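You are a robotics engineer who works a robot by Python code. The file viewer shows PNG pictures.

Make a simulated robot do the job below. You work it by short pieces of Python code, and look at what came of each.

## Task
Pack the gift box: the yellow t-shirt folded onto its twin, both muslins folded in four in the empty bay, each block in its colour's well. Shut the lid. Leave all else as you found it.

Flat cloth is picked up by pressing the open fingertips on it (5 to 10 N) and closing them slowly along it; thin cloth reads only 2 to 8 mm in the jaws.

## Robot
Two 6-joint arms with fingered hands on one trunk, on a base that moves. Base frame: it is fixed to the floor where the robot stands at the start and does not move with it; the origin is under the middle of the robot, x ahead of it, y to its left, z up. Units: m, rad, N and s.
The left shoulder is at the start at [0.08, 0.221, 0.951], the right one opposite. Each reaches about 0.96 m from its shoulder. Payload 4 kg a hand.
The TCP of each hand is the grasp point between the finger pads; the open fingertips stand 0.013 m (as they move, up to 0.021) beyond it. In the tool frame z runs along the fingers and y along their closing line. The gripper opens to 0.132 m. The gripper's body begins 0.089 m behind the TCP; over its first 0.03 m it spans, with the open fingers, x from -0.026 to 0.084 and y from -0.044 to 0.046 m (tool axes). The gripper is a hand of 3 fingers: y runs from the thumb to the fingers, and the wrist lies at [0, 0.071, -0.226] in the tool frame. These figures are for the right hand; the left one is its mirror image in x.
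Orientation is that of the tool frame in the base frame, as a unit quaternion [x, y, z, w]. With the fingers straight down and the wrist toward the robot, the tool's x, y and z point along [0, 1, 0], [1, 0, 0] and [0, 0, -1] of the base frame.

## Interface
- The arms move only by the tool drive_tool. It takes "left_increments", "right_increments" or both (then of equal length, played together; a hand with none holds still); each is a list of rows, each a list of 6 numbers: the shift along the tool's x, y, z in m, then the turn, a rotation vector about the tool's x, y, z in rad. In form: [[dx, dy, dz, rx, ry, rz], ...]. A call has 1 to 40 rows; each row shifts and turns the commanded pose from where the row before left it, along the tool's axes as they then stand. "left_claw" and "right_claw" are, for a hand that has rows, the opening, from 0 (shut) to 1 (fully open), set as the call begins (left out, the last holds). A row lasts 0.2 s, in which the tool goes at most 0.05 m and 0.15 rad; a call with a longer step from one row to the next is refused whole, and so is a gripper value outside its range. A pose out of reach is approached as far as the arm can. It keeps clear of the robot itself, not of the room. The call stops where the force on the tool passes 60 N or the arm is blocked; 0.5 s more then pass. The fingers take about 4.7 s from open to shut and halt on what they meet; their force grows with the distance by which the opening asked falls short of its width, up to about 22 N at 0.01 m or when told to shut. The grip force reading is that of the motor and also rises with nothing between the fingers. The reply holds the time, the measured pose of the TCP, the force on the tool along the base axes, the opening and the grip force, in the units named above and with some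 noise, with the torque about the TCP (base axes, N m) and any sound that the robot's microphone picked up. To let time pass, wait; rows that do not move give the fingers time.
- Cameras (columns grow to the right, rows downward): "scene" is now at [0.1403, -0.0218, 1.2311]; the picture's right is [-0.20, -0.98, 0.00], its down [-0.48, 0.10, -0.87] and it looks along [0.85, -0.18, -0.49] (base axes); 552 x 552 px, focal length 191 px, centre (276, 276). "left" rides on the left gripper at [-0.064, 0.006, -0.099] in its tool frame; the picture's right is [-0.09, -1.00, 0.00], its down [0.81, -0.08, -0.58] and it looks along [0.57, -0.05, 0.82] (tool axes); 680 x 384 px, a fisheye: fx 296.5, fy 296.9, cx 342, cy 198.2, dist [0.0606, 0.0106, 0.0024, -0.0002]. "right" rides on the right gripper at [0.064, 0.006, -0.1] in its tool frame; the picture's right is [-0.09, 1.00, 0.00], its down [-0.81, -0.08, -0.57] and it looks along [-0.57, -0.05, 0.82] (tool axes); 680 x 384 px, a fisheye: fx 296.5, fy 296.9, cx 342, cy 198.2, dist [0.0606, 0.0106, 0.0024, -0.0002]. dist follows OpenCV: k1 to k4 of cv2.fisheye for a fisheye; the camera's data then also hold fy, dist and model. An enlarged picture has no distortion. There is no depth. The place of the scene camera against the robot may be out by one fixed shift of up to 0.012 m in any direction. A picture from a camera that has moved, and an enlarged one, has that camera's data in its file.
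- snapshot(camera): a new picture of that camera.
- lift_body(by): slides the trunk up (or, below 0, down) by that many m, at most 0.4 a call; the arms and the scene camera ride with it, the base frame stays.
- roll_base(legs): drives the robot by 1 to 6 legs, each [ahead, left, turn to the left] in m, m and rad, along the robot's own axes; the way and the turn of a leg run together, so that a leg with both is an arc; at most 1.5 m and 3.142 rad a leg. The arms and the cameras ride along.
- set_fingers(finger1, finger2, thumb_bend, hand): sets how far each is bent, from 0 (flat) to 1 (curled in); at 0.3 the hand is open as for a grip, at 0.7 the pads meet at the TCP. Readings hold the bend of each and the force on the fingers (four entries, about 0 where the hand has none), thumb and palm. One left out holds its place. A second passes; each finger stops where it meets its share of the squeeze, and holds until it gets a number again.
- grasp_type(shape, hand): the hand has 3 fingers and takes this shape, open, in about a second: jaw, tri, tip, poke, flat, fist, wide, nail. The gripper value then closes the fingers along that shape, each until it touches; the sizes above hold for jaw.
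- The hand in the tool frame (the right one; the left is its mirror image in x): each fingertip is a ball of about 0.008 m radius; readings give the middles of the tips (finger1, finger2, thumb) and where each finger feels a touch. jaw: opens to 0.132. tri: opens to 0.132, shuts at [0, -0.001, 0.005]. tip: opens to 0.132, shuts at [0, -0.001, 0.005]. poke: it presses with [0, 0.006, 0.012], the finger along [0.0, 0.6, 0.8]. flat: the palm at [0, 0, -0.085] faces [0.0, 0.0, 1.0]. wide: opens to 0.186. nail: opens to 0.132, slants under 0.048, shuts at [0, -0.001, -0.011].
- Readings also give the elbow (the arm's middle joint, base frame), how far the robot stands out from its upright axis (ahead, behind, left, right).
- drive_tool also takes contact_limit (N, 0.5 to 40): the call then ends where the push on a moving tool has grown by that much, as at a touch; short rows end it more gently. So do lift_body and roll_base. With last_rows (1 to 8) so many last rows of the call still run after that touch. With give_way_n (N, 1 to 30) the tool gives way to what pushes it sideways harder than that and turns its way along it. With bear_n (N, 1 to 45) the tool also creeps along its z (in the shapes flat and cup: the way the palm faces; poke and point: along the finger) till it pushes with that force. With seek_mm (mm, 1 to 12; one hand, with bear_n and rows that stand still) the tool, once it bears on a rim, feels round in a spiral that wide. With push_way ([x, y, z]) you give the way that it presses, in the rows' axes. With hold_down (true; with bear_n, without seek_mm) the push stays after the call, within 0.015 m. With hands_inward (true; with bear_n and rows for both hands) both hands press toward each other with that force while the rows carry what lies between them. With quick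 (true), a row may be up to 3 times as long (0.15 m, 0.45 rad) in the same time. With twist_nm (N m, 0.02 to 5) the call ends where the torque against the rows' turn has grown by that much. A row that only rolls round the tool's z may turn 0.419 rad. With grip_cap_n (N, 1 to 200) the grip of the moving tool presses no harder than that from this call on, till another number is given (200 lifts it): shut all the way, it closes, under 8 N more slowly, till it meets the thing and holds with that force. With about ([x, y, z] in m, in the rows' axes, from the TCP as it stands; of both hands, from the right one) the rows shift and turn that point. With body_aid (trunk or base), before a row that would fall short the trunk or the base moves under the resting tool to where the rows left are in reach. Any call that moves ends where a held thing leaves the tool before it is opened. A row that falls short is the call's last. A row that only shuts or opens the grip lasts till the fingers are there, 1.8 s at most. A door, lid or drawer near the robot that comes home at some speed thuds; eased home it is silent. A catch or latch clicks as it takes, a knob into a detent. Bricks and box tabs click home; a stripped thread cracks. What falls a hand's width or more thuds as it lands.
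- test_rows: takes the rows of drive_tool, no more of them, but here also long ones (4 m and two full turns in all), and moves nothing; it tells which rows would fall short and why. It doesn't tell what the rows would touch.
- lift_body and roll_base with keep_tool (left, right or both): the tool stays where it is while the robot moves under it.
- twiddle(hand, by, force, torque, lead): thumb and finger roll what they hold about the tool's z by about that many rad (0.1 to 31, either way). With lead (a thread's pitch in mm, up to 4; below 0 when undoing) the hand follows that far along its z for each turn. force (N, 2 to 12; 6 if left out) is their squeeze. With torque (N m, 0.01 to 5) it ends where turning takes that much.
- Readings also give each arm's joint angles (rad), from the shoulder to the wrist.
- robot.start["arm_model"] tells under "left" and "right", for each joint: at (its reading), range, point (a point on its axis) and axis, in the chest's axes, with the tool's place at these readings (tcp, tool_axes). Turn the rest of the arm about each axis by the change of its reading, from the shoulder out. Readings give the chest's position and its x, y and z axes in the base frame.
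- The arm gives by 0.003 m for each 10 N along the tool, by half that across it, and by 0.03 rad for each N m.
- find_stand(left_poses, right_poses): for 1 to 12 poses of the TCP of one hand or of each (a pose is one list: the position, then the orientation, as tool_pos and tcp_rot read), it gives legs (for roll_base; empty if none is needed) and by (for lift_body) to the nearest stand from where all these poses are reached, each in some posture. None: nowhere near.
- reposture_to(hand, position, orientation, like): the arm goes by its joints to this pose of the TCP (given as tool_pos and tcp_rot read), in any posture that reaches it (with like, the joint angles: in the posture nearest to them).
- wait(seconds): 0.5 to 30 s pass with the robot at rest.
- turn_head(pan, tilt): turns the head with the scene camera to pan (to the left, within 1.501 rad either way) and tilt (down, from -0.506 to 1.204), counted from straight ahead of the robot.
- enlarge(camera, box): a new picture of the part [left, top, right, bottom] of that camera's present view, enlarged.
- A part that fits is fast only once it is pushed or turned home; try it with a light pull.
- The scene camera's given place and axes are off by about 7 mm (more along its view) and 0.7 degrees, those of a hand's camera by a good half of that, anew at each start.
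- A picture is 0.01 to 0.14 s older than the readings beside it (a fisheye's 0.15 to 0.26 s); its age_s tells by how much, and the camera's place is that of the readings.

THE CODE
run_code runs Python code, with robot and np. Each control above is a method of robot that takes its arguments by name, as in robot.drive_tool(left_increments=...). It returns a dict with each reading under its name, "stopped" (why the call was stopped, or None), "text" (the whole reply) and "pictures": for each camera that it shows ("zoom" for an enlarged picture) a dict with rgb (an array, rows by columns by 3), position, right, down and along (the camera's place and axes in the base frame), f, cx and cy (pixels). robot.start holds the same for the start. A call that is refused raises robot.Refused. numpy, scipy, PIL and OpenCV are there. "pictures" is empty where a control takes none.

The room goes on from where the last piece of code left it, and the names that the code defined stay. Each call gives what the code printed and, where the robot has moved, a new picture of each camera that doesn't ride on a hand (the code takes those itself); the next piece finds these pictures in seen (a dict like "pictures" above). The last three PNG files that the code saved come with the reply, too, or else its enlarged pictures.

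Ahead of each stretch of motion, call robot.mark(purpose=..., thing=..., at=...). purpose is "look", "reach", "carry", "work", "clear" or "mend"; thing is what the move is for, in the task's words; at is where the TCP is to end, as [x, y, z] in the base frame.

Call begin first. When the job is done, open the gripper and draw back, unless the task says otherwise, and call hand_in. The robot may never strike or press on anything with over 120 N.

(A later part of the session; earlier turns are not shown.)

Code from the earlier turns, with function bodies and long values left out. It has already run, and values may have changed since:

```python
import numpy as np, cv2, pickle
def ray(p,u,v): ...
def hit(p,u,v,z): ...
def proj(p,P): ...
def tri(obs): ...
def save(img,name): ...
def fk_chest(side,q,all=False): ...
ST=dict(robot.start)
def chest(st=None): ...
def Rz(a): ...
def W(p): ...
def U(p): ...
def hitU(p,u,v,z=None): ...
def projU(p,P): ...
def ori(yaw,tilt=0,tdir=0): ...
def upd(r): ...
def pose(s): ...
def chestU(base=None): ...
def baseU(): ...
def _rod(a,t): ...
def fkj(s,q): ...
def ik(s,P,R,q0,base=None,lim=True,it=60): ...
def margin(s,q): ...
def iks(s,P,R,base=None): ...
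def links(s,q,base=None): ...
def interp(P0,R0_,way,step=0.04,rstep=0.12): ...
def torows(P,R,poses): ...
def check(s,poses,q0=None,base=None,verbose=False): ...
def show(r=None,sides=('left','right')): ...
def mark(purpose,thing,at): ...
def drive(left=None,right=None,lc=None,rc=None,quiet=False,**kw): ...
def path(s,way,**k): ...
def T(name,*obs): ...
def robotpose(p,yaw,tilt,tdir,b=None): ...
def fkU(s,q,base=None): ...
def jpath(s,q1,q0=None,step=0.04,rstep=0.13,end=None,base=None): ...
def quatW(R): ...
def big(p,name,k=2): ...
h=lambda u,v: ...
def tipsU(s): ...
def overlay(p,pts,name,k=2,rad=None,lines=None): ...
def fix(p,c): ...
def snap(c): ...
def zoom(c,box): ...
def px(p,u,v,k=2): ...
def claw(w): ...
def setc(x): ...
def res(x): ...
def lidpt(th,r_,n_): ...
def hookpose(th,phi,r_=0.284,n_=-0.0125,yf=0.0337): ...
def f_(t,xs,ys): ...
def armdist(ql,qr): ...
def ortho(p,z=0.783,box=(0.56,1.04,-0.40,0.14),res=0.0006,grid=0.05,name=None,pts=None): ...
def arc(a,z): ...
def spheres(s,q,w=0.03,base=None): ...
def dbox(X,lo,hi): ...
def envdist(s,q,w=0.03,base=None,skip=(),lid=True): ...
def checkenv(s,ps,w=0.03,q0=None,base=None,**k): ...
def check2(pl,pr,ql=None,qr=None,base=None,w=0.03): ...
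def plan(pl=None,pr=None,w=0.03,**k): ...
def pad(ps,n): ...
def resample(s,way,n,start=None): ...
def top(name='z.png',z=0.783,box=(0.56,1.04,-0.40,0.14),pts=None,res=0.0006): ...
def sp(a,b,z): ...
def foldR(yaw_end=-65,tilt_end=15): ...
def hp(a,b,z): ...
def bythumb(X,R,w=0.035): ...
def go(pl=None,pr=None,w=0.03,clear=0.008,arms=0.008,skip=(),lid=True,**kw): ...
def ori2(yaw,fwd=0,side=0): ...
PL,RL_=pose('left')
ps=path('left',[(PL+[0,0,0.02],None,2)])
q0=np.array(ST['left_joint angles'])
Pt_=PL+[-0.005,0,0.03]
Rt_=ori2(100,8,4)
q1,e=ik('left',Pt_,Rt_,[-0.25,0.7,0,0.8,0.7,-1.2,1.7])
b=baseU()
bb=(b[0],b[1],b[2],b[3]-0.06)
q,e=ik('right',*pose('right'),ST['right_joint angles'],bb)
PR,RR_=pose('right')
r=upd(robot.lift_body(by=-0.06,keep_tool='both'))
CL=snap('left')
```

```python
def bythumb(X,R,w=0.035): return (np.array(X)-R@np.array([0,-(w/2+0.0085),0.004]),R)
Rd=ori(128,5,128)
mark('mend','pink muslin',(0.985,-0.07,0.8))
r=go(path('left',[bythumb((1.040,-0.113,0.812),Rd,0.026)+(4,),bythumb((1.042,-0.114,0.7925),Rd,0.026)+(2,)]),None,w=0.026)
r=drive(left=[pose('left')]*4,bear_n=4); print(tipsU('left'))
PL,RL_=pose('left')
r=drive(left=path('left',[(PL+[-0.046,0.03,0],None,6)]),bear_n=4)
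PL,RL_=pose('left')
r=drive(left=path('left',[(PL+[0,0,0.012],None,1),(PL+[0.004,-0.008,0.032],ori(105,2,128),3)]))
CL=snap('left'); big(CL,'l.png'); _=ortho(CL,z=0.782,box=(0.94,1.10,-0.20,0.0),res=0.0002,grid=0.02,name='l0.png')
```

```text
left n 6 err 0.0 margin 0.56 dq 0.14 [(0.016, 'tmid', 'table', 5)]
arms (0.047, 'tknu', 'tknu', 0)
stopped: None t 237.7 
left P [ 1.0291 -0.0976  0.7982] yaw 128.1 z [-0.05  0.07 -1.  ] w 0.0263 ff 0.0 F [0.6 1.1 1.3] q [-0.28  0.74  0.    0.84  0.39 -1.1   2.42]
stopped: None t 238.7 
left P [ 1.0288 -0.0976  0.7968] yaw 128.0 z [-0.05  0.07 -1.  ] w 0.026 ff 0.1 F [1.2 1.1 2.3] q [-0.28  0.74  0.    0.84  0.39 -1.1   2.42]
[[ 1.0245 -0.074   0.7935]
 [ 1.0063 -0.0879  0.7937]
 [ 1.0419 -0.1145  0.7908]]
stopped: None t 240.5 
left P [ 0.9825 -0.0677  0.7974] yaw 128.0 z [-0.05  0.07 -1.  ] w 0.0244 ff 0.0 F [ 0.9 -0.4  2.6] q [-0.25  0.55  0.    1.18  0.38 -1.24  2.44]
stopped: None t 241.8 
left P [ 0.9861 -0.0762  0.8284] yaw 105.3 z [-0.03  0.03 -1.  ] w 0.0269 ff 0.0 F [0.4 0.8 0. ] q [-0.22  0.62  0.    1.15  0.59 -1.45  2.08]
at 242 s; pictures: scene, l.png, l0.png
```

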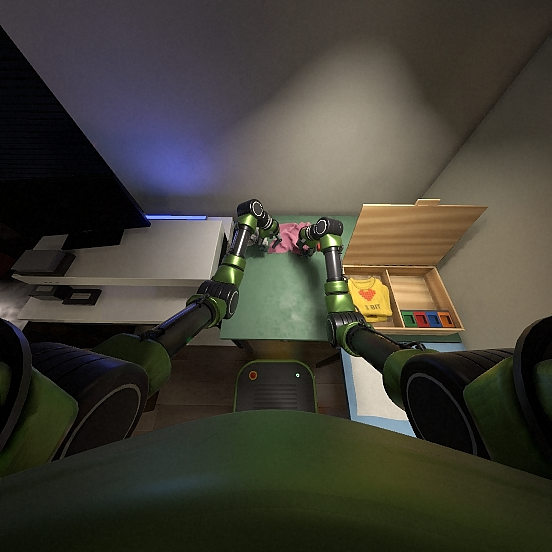

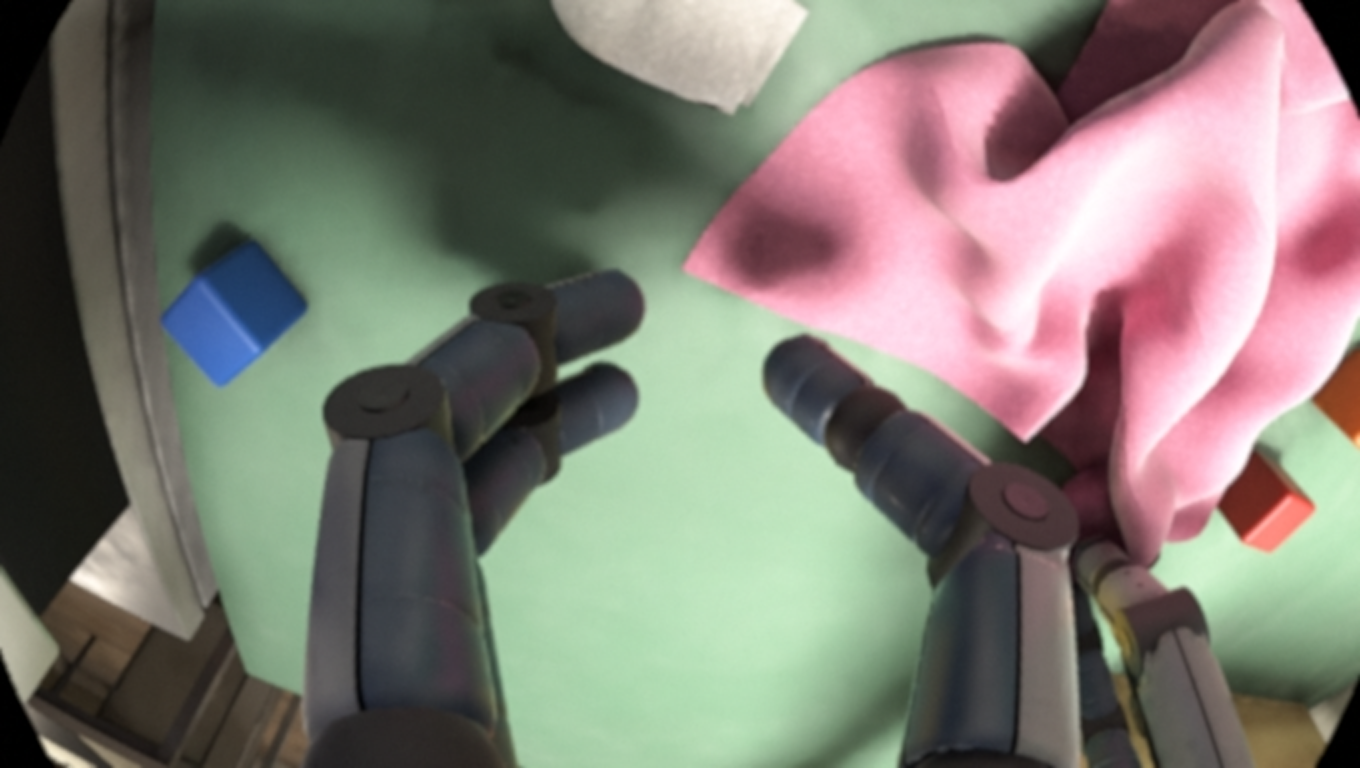

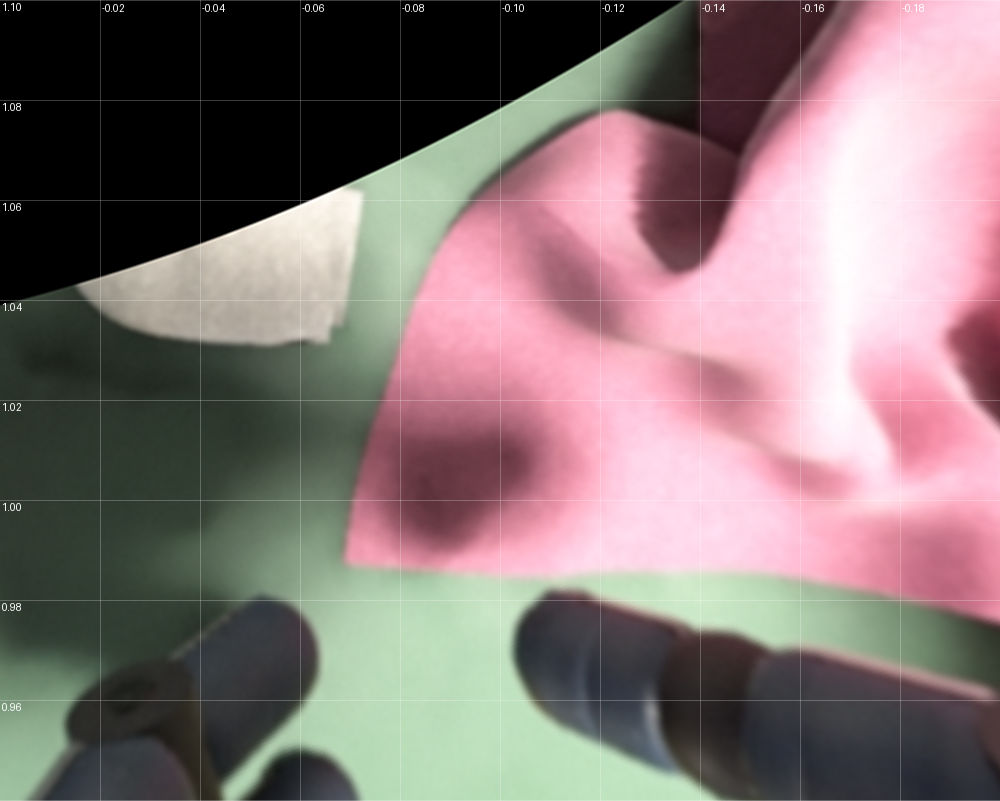

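```python
GL=np.array([1.0035,-0.0855,0.797]); RL=ori2(82,0,1.5)
mark('reach','pink muslin',GL)
r=go(path('left',[(GL+[0,0,0.014],RL),(GL,RL,1)]),None,w=0.026)
r=drive(left=[pose('left')]*5,bear_n=7); print(tipsU('left'))
mark('work','pink muslin',(0.98,-0.06,0.83))
PL,RL_=pose('left')
r=drive(left=[pose('left')]*7,lc=0,bear_n=7); print(ST['left_fingertips'])
PL,RL_=pose('left')
r=drive(left=path('left',[(PL+[0,0,0.014],None,1),(PL+[-0.025,0.015,0.04],ori(88),2)])); print(ST['left_fingertips'])
CL=snap('left'); big(CL,'l.png')
```

```text
left n 5 err 0.0 margin 0.47 dq 0.11 [(0.017, 'tmid', 'table', 4)]
arms (0.042, 'tknu', 'tknu', 3)
stopped: None t 243.3 
left P [ 1.0043 -0.0855  0.7976] yaw 81.8 z [-0.    0.03 -1.  ] w 0.0269 ff 0.1 F [1.2 1.2 1.3] q [-0.22  0.78  0.    0.76  0.67 -1.51  1.61]
stopped: None t 244.6 
left P [ 1.0047 -0.0858  0.7954] yaw 81.9 z [ 0.    0.02 -1.  ] w 0.0252 ff 0.0 F [ 0.4 -0.1  8.5] q [-0.22  0.79  0.    0.74  0.68 -1.5   1.6 ]
[[ 1.0186 -0.0665  0.7907]
 [ 0.996  -0.063   0.791 ]
 [ 1.0019 -0.1062  0.7904]]
stopped: None t 247.6 
left P [ 1.0053 -0.0849  0.7933] yaw 81.9 z [ 0.    0.03 -1.  ] w 0.0 ff 21.8 F [0.6 0.6 6.5] q [-0.22  0.79  0.    0.73  0.67 -1.49  1.6 ]
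[[-0.0118, -0.0011, 0.0033], [0.0123, -0.0008, 0.0041], [-0.0004, -0.0041, 0.0011]]
stopped: None t 248.9 
left P [ 0.9791 -0.0698  0.8299] yaw 87.9 z [-0. -0. -1.] w 0.0 ff 4.7 F [0.9 1.1 0.7] q [-0.19  0.63  0.    1.12  0.69 -1.61  1.8 ]
[[-0.0118, -0.0011, 0.0033], [0.0122, 0.0001, 0.0037], [-0.0004, -0.0041, 0.0011]]
at 249 s; pictures: scene, l.png
```

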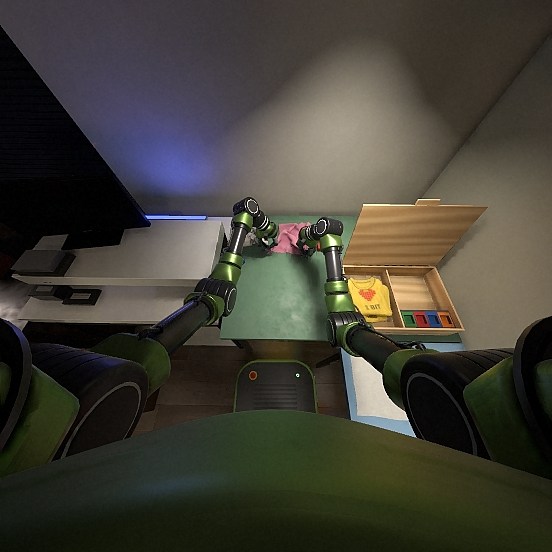

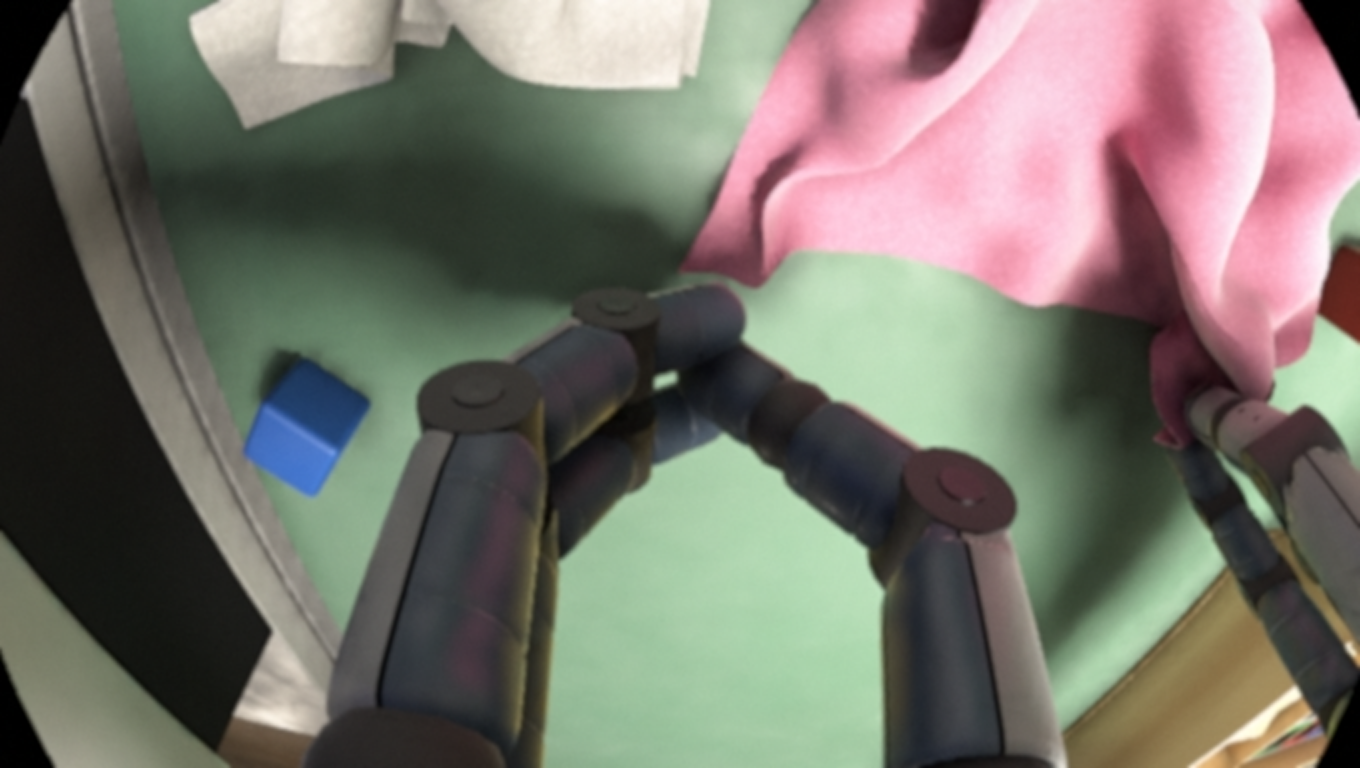

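```python
_=ortho(CL,z=0.783,box=(0.94,1.10,-0.20,0.0),res=0.0002,grid=0.02,name='l0.png'); CR=snap('right'); big(CR,'r.png'); Zb=zoom('left',[320,50,450,180]); save(Zb['rgb'],'z.png'); print(ST['right_fingertips'])
```

```text
[[0.0123, 0.0049, 0.0054], [-0.0116, 0.0046, 0.0056], [0.0004, -0.0074, 0.0038]]
at 249 s; pictures: l0.png, r.png, z.png
```

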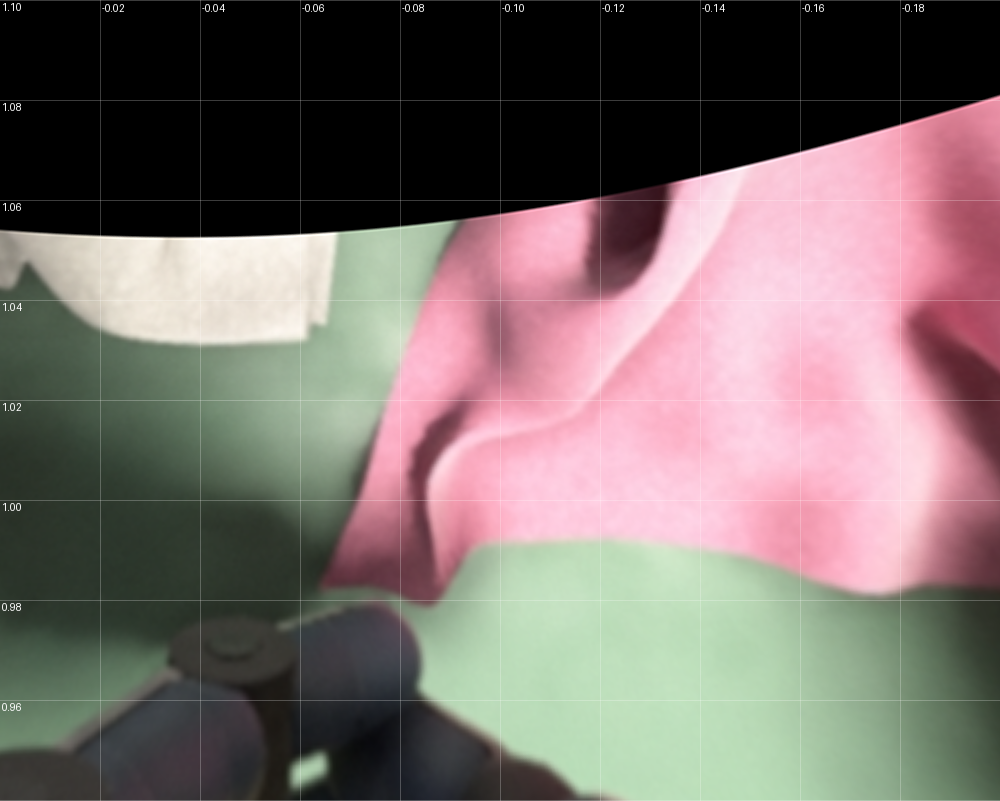

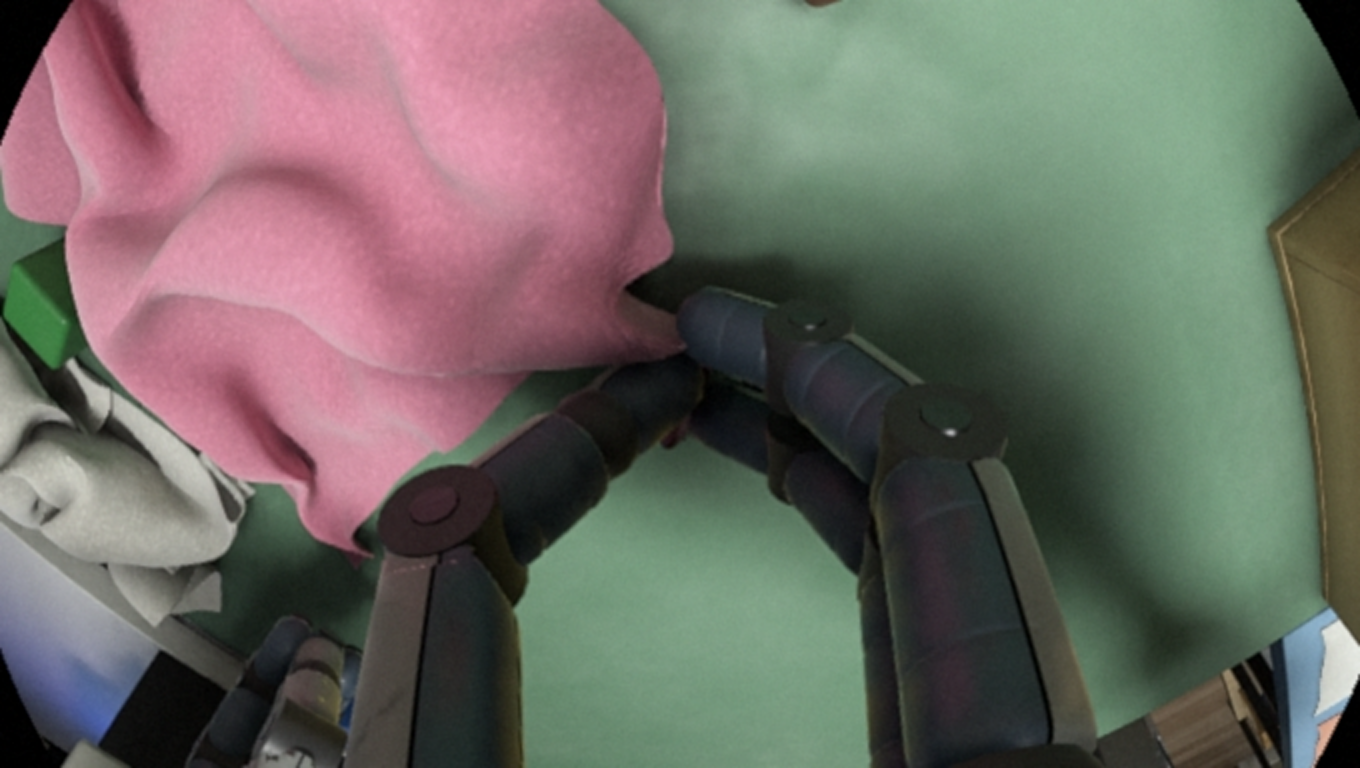

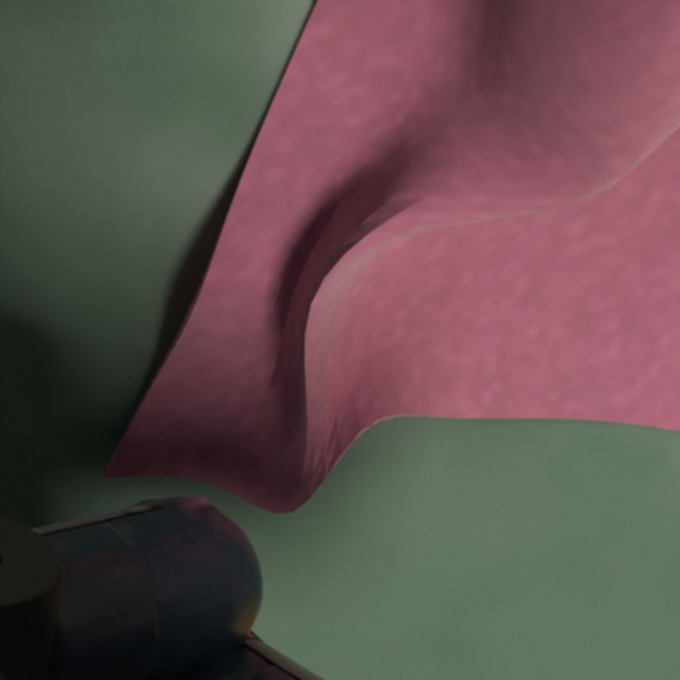

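```python
import time
t=open('/workdir/runs/start0/lib.py').read(); i=t.find('def drive'); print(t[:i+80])
top('a.png',0.785,(0.85,1.27,-0.40,0.16))
L=snap('left'); big(L,'b.png'); Rr=snap('right'); big(Rr,'c.png')
print(pose('left'),pose('right'))
```

```text
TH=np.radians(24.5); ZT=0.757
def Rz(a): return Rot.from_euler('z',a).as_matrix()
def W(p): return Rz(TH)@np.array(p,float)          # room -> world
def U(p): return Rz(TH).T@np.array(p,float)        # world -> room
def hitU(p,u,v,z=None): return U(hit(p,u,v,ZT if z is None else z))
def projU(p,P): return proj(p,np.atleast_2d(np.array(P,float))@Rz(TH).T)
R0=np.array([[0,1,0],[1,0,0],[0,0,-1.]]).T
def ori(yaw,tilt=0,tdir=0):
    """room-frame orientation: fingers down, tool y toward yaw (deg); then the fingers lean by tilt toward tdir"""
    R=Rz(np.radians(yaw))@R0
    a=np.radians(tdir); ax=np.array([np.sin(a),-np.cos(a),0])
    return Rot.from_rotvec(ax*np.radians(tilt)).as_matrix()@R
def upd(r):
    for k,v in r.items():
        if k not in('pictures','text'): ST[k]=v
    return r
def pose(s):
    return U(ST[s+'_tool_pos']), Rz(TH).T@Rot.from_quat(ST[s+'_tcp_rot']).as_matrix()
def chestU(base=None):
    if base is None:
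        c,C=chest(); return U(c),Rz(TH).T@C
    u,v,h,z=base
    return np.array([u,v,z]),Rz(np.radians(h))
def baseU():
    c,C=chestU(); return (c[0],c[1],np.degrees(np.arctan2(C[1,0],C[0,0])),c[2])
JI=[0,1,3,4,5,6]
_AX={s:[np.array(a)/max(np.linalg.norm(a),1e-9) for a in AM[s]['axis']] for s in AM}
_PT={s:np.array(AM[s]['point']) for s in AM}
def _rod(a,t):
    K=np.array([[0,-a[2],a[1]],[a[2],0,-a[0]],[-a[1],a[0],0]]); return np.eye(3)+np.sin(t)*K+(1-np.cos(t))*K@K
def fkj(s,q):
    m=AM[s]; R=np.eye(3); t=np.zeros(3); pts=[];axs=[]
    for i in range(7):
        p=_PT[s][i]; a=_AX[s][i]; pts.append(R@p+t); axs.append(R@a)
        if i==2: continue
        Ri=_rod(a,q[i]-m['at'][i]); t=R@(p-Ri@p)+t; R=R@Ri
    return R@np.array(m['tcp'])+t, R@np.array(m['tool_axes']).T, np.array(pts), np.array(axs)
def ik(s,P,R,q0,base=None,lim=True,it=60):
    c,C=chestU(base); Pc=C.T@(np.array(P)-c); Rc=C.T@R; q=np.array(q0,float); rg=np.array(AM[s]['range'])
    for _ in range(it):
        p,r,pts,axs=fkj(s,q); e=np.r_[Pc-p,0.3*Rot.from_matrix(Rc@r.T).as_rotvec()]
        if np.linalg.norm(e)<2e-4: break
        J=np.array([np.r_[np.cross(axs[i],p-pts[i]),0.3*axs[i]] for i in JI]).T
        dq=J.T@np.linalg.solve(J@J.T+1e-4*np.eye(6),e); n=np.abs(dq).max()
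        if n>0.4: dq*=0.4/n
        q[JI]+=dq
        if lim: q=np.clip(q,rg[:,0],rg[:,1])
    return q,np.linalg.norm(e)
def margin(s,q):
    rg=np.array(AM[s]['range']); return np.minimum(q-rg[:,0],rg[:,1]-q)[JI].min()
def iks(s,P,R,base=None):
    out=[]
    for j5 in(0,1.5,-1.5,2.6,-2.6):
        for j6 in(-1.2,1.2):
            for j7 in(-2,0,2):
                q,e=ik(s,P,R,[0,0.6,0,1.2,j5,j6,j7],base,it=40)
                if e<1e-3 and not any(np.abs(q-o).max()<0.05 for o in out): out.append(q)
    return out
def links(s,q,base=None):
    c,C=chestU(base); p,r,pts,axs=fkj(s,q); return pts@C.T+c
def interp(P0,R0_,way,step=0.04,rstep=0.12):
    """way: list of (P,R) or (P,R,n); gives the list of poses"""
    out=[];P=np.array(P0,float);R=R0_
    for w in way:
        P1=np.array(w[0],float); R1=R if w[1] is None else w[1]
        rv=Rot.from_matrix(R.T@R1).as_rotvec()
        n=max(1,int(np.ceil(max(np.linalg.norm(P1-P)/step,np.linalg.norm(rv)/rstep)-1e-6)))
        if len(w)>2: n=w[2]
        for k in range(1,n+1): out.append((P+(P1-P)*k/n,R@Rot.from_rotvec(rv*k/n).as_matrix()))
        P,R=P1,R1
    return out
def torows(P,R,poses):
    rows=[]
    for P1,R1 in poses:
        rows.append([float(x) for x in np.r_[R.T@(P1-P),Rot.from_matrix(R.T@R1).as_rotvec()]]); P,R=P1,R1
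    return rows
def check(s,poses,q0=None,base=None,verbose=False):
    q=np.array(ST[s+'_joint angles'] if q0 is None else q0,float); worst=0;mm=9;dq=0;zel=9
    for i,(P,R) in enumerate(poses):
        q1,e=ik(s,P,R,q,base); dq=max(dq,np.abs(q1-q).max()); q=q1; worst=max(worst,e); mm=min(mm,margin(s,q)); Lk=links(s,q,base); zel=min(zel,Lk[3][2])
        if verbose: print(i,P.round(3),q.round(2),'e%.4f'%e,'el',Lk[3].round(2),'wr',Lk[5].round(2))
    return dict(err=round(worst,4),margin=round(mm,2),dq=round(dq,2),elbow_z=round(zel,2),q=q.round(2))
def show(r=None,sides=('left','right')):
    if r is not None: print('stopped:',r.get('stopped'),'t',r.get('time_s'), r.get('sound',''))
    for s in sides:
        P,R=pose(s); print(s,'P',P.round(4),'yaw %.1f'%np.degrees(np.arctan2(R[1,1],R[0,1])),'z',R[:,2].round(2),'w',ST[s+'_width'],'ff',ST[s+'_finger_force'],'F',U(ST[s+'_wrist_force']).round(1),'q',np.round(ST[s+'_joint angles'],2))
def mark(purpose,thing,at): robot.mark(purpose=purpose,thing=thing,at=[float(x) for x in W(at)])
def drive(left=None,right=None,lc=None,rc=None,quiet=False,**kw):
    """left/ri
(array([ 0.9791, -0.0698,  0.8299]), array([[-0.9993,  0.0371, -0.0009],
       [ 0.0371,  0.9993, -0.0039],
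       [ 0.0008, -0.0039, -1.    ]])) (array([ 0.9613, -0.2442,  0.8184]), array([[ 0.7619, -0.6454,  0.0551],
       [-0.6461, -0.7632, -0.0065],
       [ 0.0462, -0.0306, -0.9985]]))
at 249 s; pictures: a.png, b.png, c.png
```

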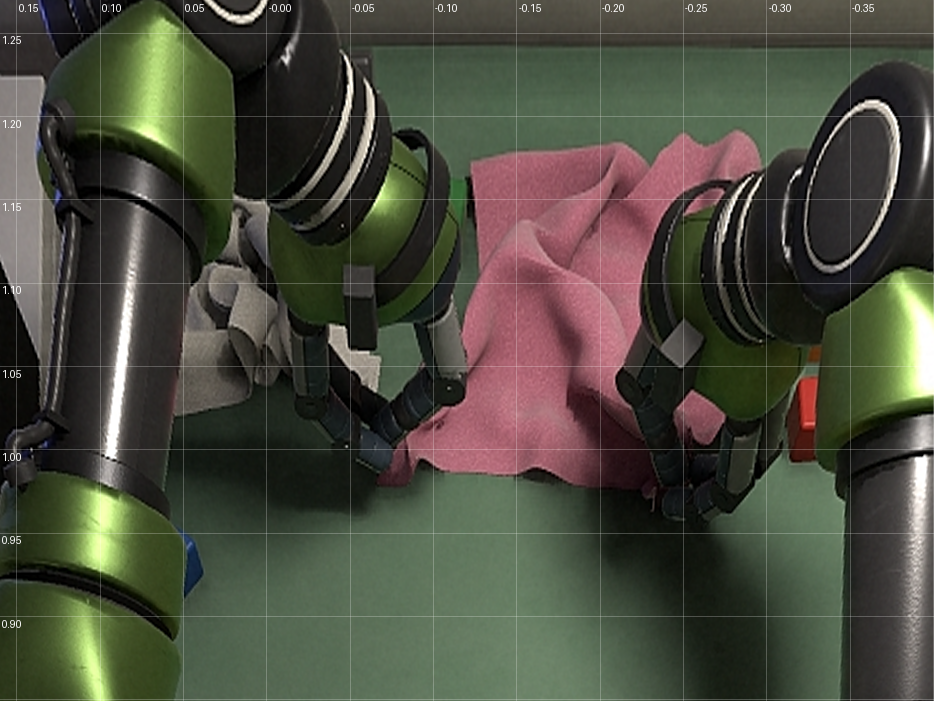

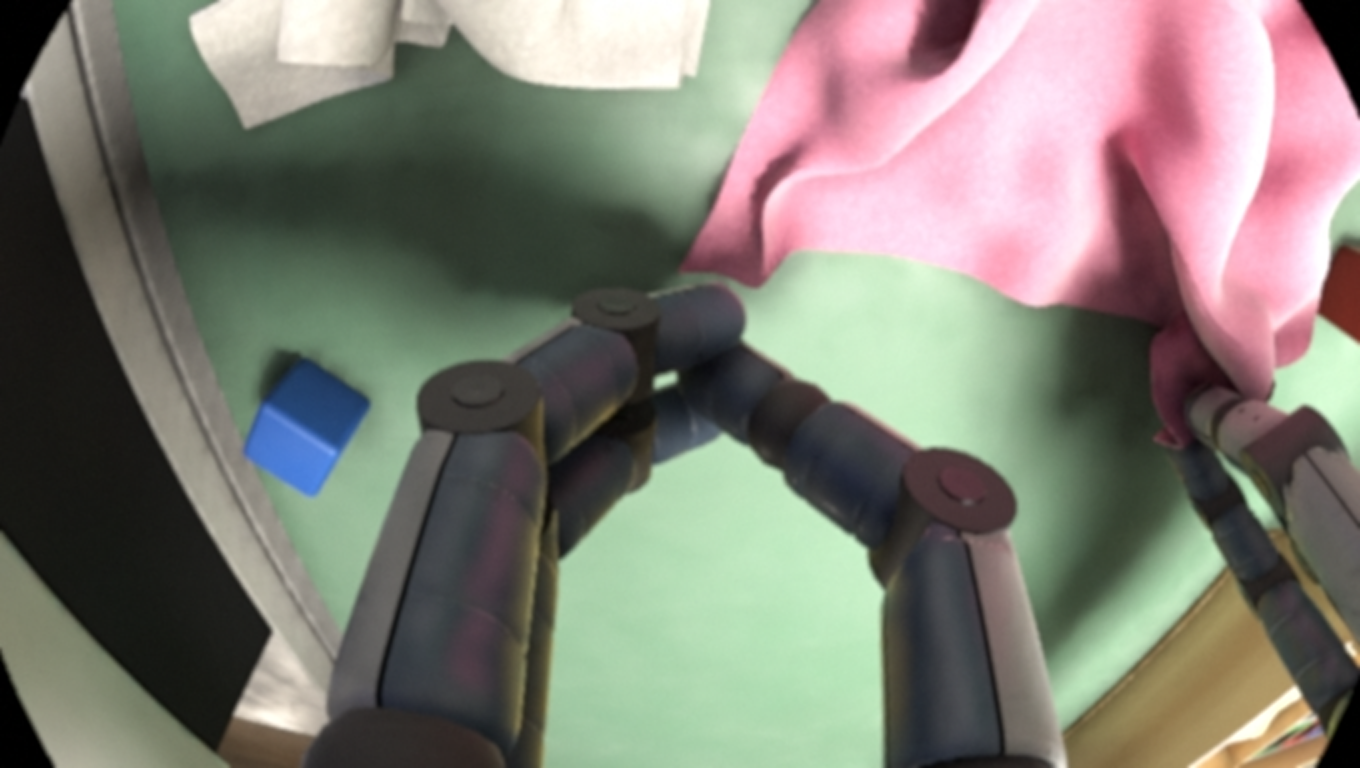

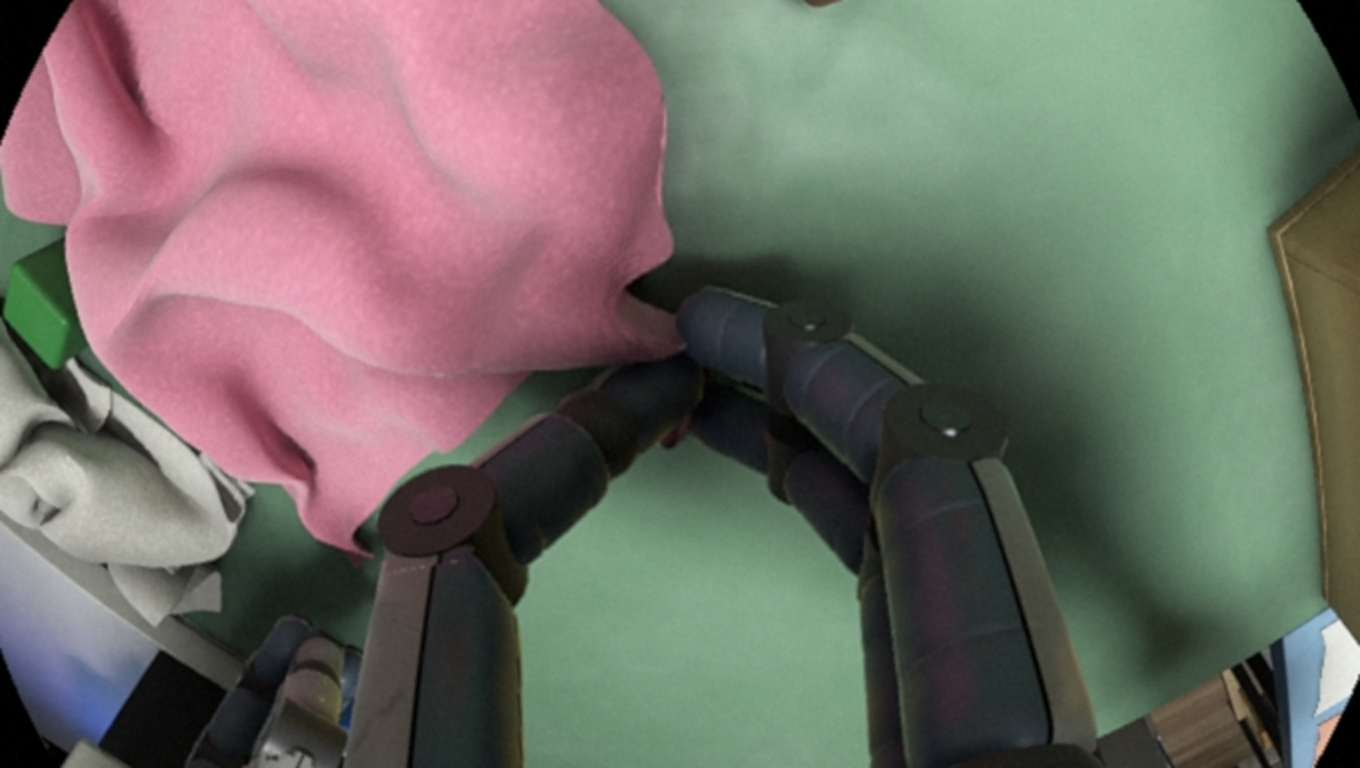

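```python
ortho(L,0.785,(0.94,1.10,-0.17,-0.01),res=0.0002,grid=0.02,name='a.png')
Zl=zoom('left',[300,40,450,190]); save(Zl['rgb'],'b.png'); print(Zl['rgb'].shape)
Zr=zoom('right',[110,170,250,310]); save(Zr['rgb'],'c.png'); print(Zr['rgb'].shape)
print({k:ST[k] for k in ST if k.startswith('left')})
```

```text
(680, 680, 3)
(680, 680, 3)
{'left_tool_pos': [0.9199, 0.3425, 0.8299], 'left_tcp_rot': [-0.194, 0.981, -0.002, 0.0], 'left_wrist_force': [0.3, 1.4, 0.7], 'left_ft_torque': [-0.22, 0.06, -0.05], 'left_width': 0.0, 'left_finger_force': 4.7, 'left_shape': 'jaw', 'left_bend': [0.73, 0.73, 0.75], 'left_finger forces': [0.1, 0.1, 0.1, 0.1, 0.1, 0.1], 'left_fingertips': [[-0.0118, -0.0011, 0.0033], [0.0122, 0.0001, 0.0037], [-0.0004, -0.0041, 0.0011]], 'left_joint angles': [-0.192, 0.634, 0.0, 1.121, 0.691, -1.613, 1.799], 'left_elbow': [0.556, 0.325, 1.033], "left joints allow a turn about the tool's z of": [1.222, -1.047], 'left_mean force': [0.45, 0.82, 5.47], 'left_touch': [None, [0.0157, 0.0158, 0.0146], None], 'left hand out of reach, approached as far as the arm can': 'row 1 (row 1: joint 3 at its end (1 is at the shoulder); short by 0.01 m and 0.0 rad)'}
at 249 s; pictures: a.png, b.png, c.png
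```

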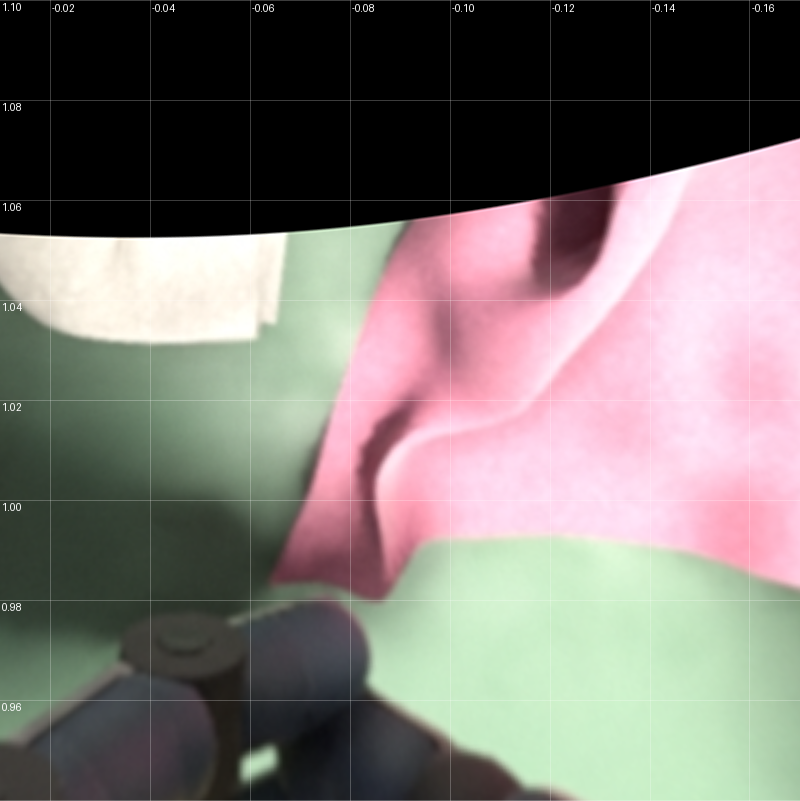

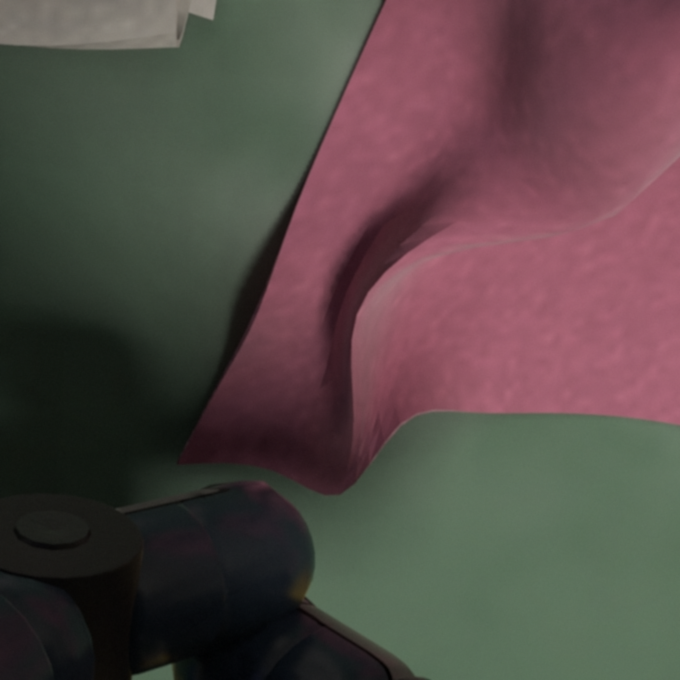

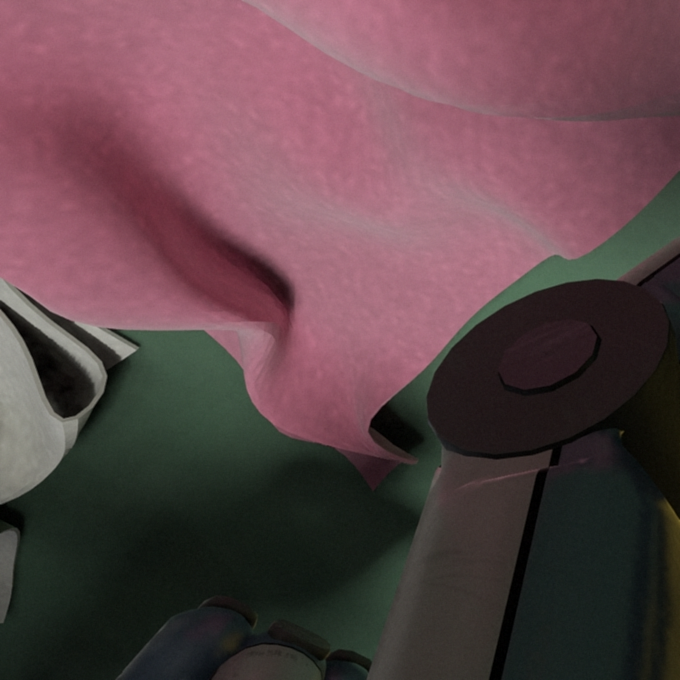

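```python
T('corner',(Zl,178,462),(Zr,374,489))
T('ridge near',(Zl,340,492),(Zr,416,462))
T('notch',(Zl,425,410),(Zr,372,425))
for n,(a,b) in dict(r1=(352,330),r2=(375,285),r3=(420,255),r4=(600,220)).items():
    print(n,[hitU(Zl,a,b,z).round(3) for z in (0.785,0.795,0.805)])
import inspect
print(tipsU('left'),tipsU('right'))
```

```text
corner [ 0.9811 -0.0642  0.7822] [0.0006 0.0006]
ridge near [ 0.9799 -0.0864  0.7867] [0.0007 0.0007]
notch [ 0.9924 -0.0951  0.7899] [0.0015 0.0015]
r1 [array([ 1.002, -0.085,  0.785]), array([ 1.005, -0.084,  0.795]), array([ 1.008, -0.082,  0.805])]
r2 [array([ 1.008, -0.087,  0.785]), array([ 1.01 , -0.086,  0.795]), array([ 1.013, -0.084,  0.805])]
r3 [array([ 1.012, -0.092,  0.785]), array([ 1.014, -0.09 ,  0.795]), array([ 1.017, -0.088,  0.805])]
r4 [array([ 1.017, -0.113,  0.785]), array([ 1.019, -0.11 ,  0.795]), array([ 1.021, -0.106,  0.805])]
[[ 0.9909 -0.0714  0.8266]
 [ 0.9669 -0.0693  0.8262]
 [ 0.9794 -0.0739  0.8288]] [[ 0.9678 -0.2559  0.8134]
 [ 0.9498 -0.2403  0.8121]
 [ 0.9666 -0.2389  0.8149]]
at 249 s; pictures: none, as the robot has not moved
```

```python
Rl=ori(90,0,0); Pt=np.array([1.002,-0.0965,0.799])
mark('mend','pink muslin',Pt)
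pl=path('left',[((0.995,-0.088,0.826),Rl,3),((1.002,-0.0965,0.817),Rl,3),(Pt,Rl,3)])
r=go(pl=pl,w=0.024,lc=claw(0.024))
print(tipsU('left'))
r=drive(left=[pose('left')]*6,bear_n=7)
print(tipsU('left'),ST['left_finger forces'],ST['left_touch'])
Zl=zoom('left',[270,100,430,260]); save(Zl['rgb'],'b.png')
Zr=zoom('right',[110,170,250,310]); save(Zr['rgb'],'c.png')
```

```text
left n 9 err 0.0002 margin 0.43 dq 0.06 [(0.02, 'tmid', 'table', 8)]
arms (0.032, 'tknu', 'tknu', 5)
stopped: None t 251.2 
left P [ 1.002  -0.0963  0.7989] yaw 90.0 z [ 0.  0. -1.] w 0.0237 ff 0.0 F [1.  1.1 1.1] q [-0.23  0.73  0.    0.86  0.68 -1.44  1.75]
[[ 1.0147 -0.0768  0.7929]
 [ 0.9895 -0.0756  0.7942]
 [ 1.002  -0.1171  0.7943]]
stopped: None t 253.0 
left P [ 1.0023 -0.0963  0.7949] yaw 90.0 z [ 0.  0. -1.] w 0.0239 ff 0.1 F [0.7 1.  6.7] q [-0.23  0.73  0.    0.84  0.68 -1.43  1.74]
[[ 1.0148 -0.0764  0.7902]
 [ 0.9906 -0.0761  0.7896]
 [ 1.0023 -0.1171  0.7904]] [0.0, 0.0, 0.0, 0.1, 0.1, 0.1] [None, [0.0157, 0.0158, 0.0146], None]
at 253 s; pictures: scene, b.png, c.png
```

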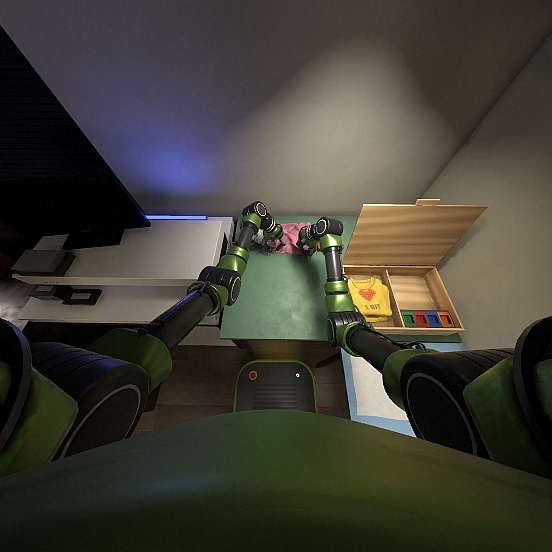

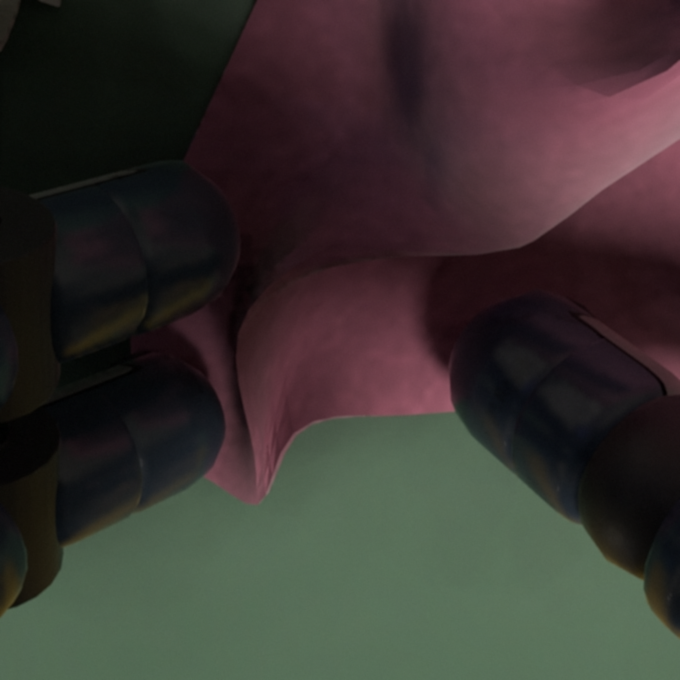

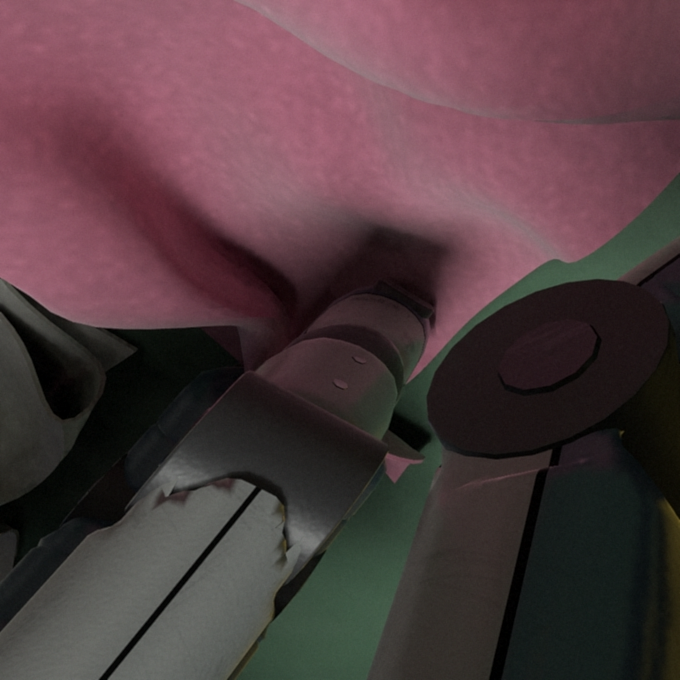

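```python
r=drive(left=[pose('left')]*7,lc=0,bear_n=7)
print(ST['left_fingertips'],ST['left_finger forces'])
Zl=zoom('left',[270,100,430,260]); save(Zl['rgb'],'b.png')
```

```text
stopped: None t 256.1 
left P [ 1.0022 -0.0966  0.794 ] yaw 90.0 z [ 0.  0. -1.] w 0.0 ff 22.1 F [ 1.1 -0.1  7.8] q [-0.23  0.74  0.    0.84  0.68 -1.42  1.74]
[[-0.0121, 0.0021, 0.0041], [0.0118, 0.003, 0.0041], [-0.0002, -0.0087, 0.0029]] [0.0, 0.0, 0.0, 0.0, 0.0, 0.1]
at 256 s; pictures: scene, b.png
```

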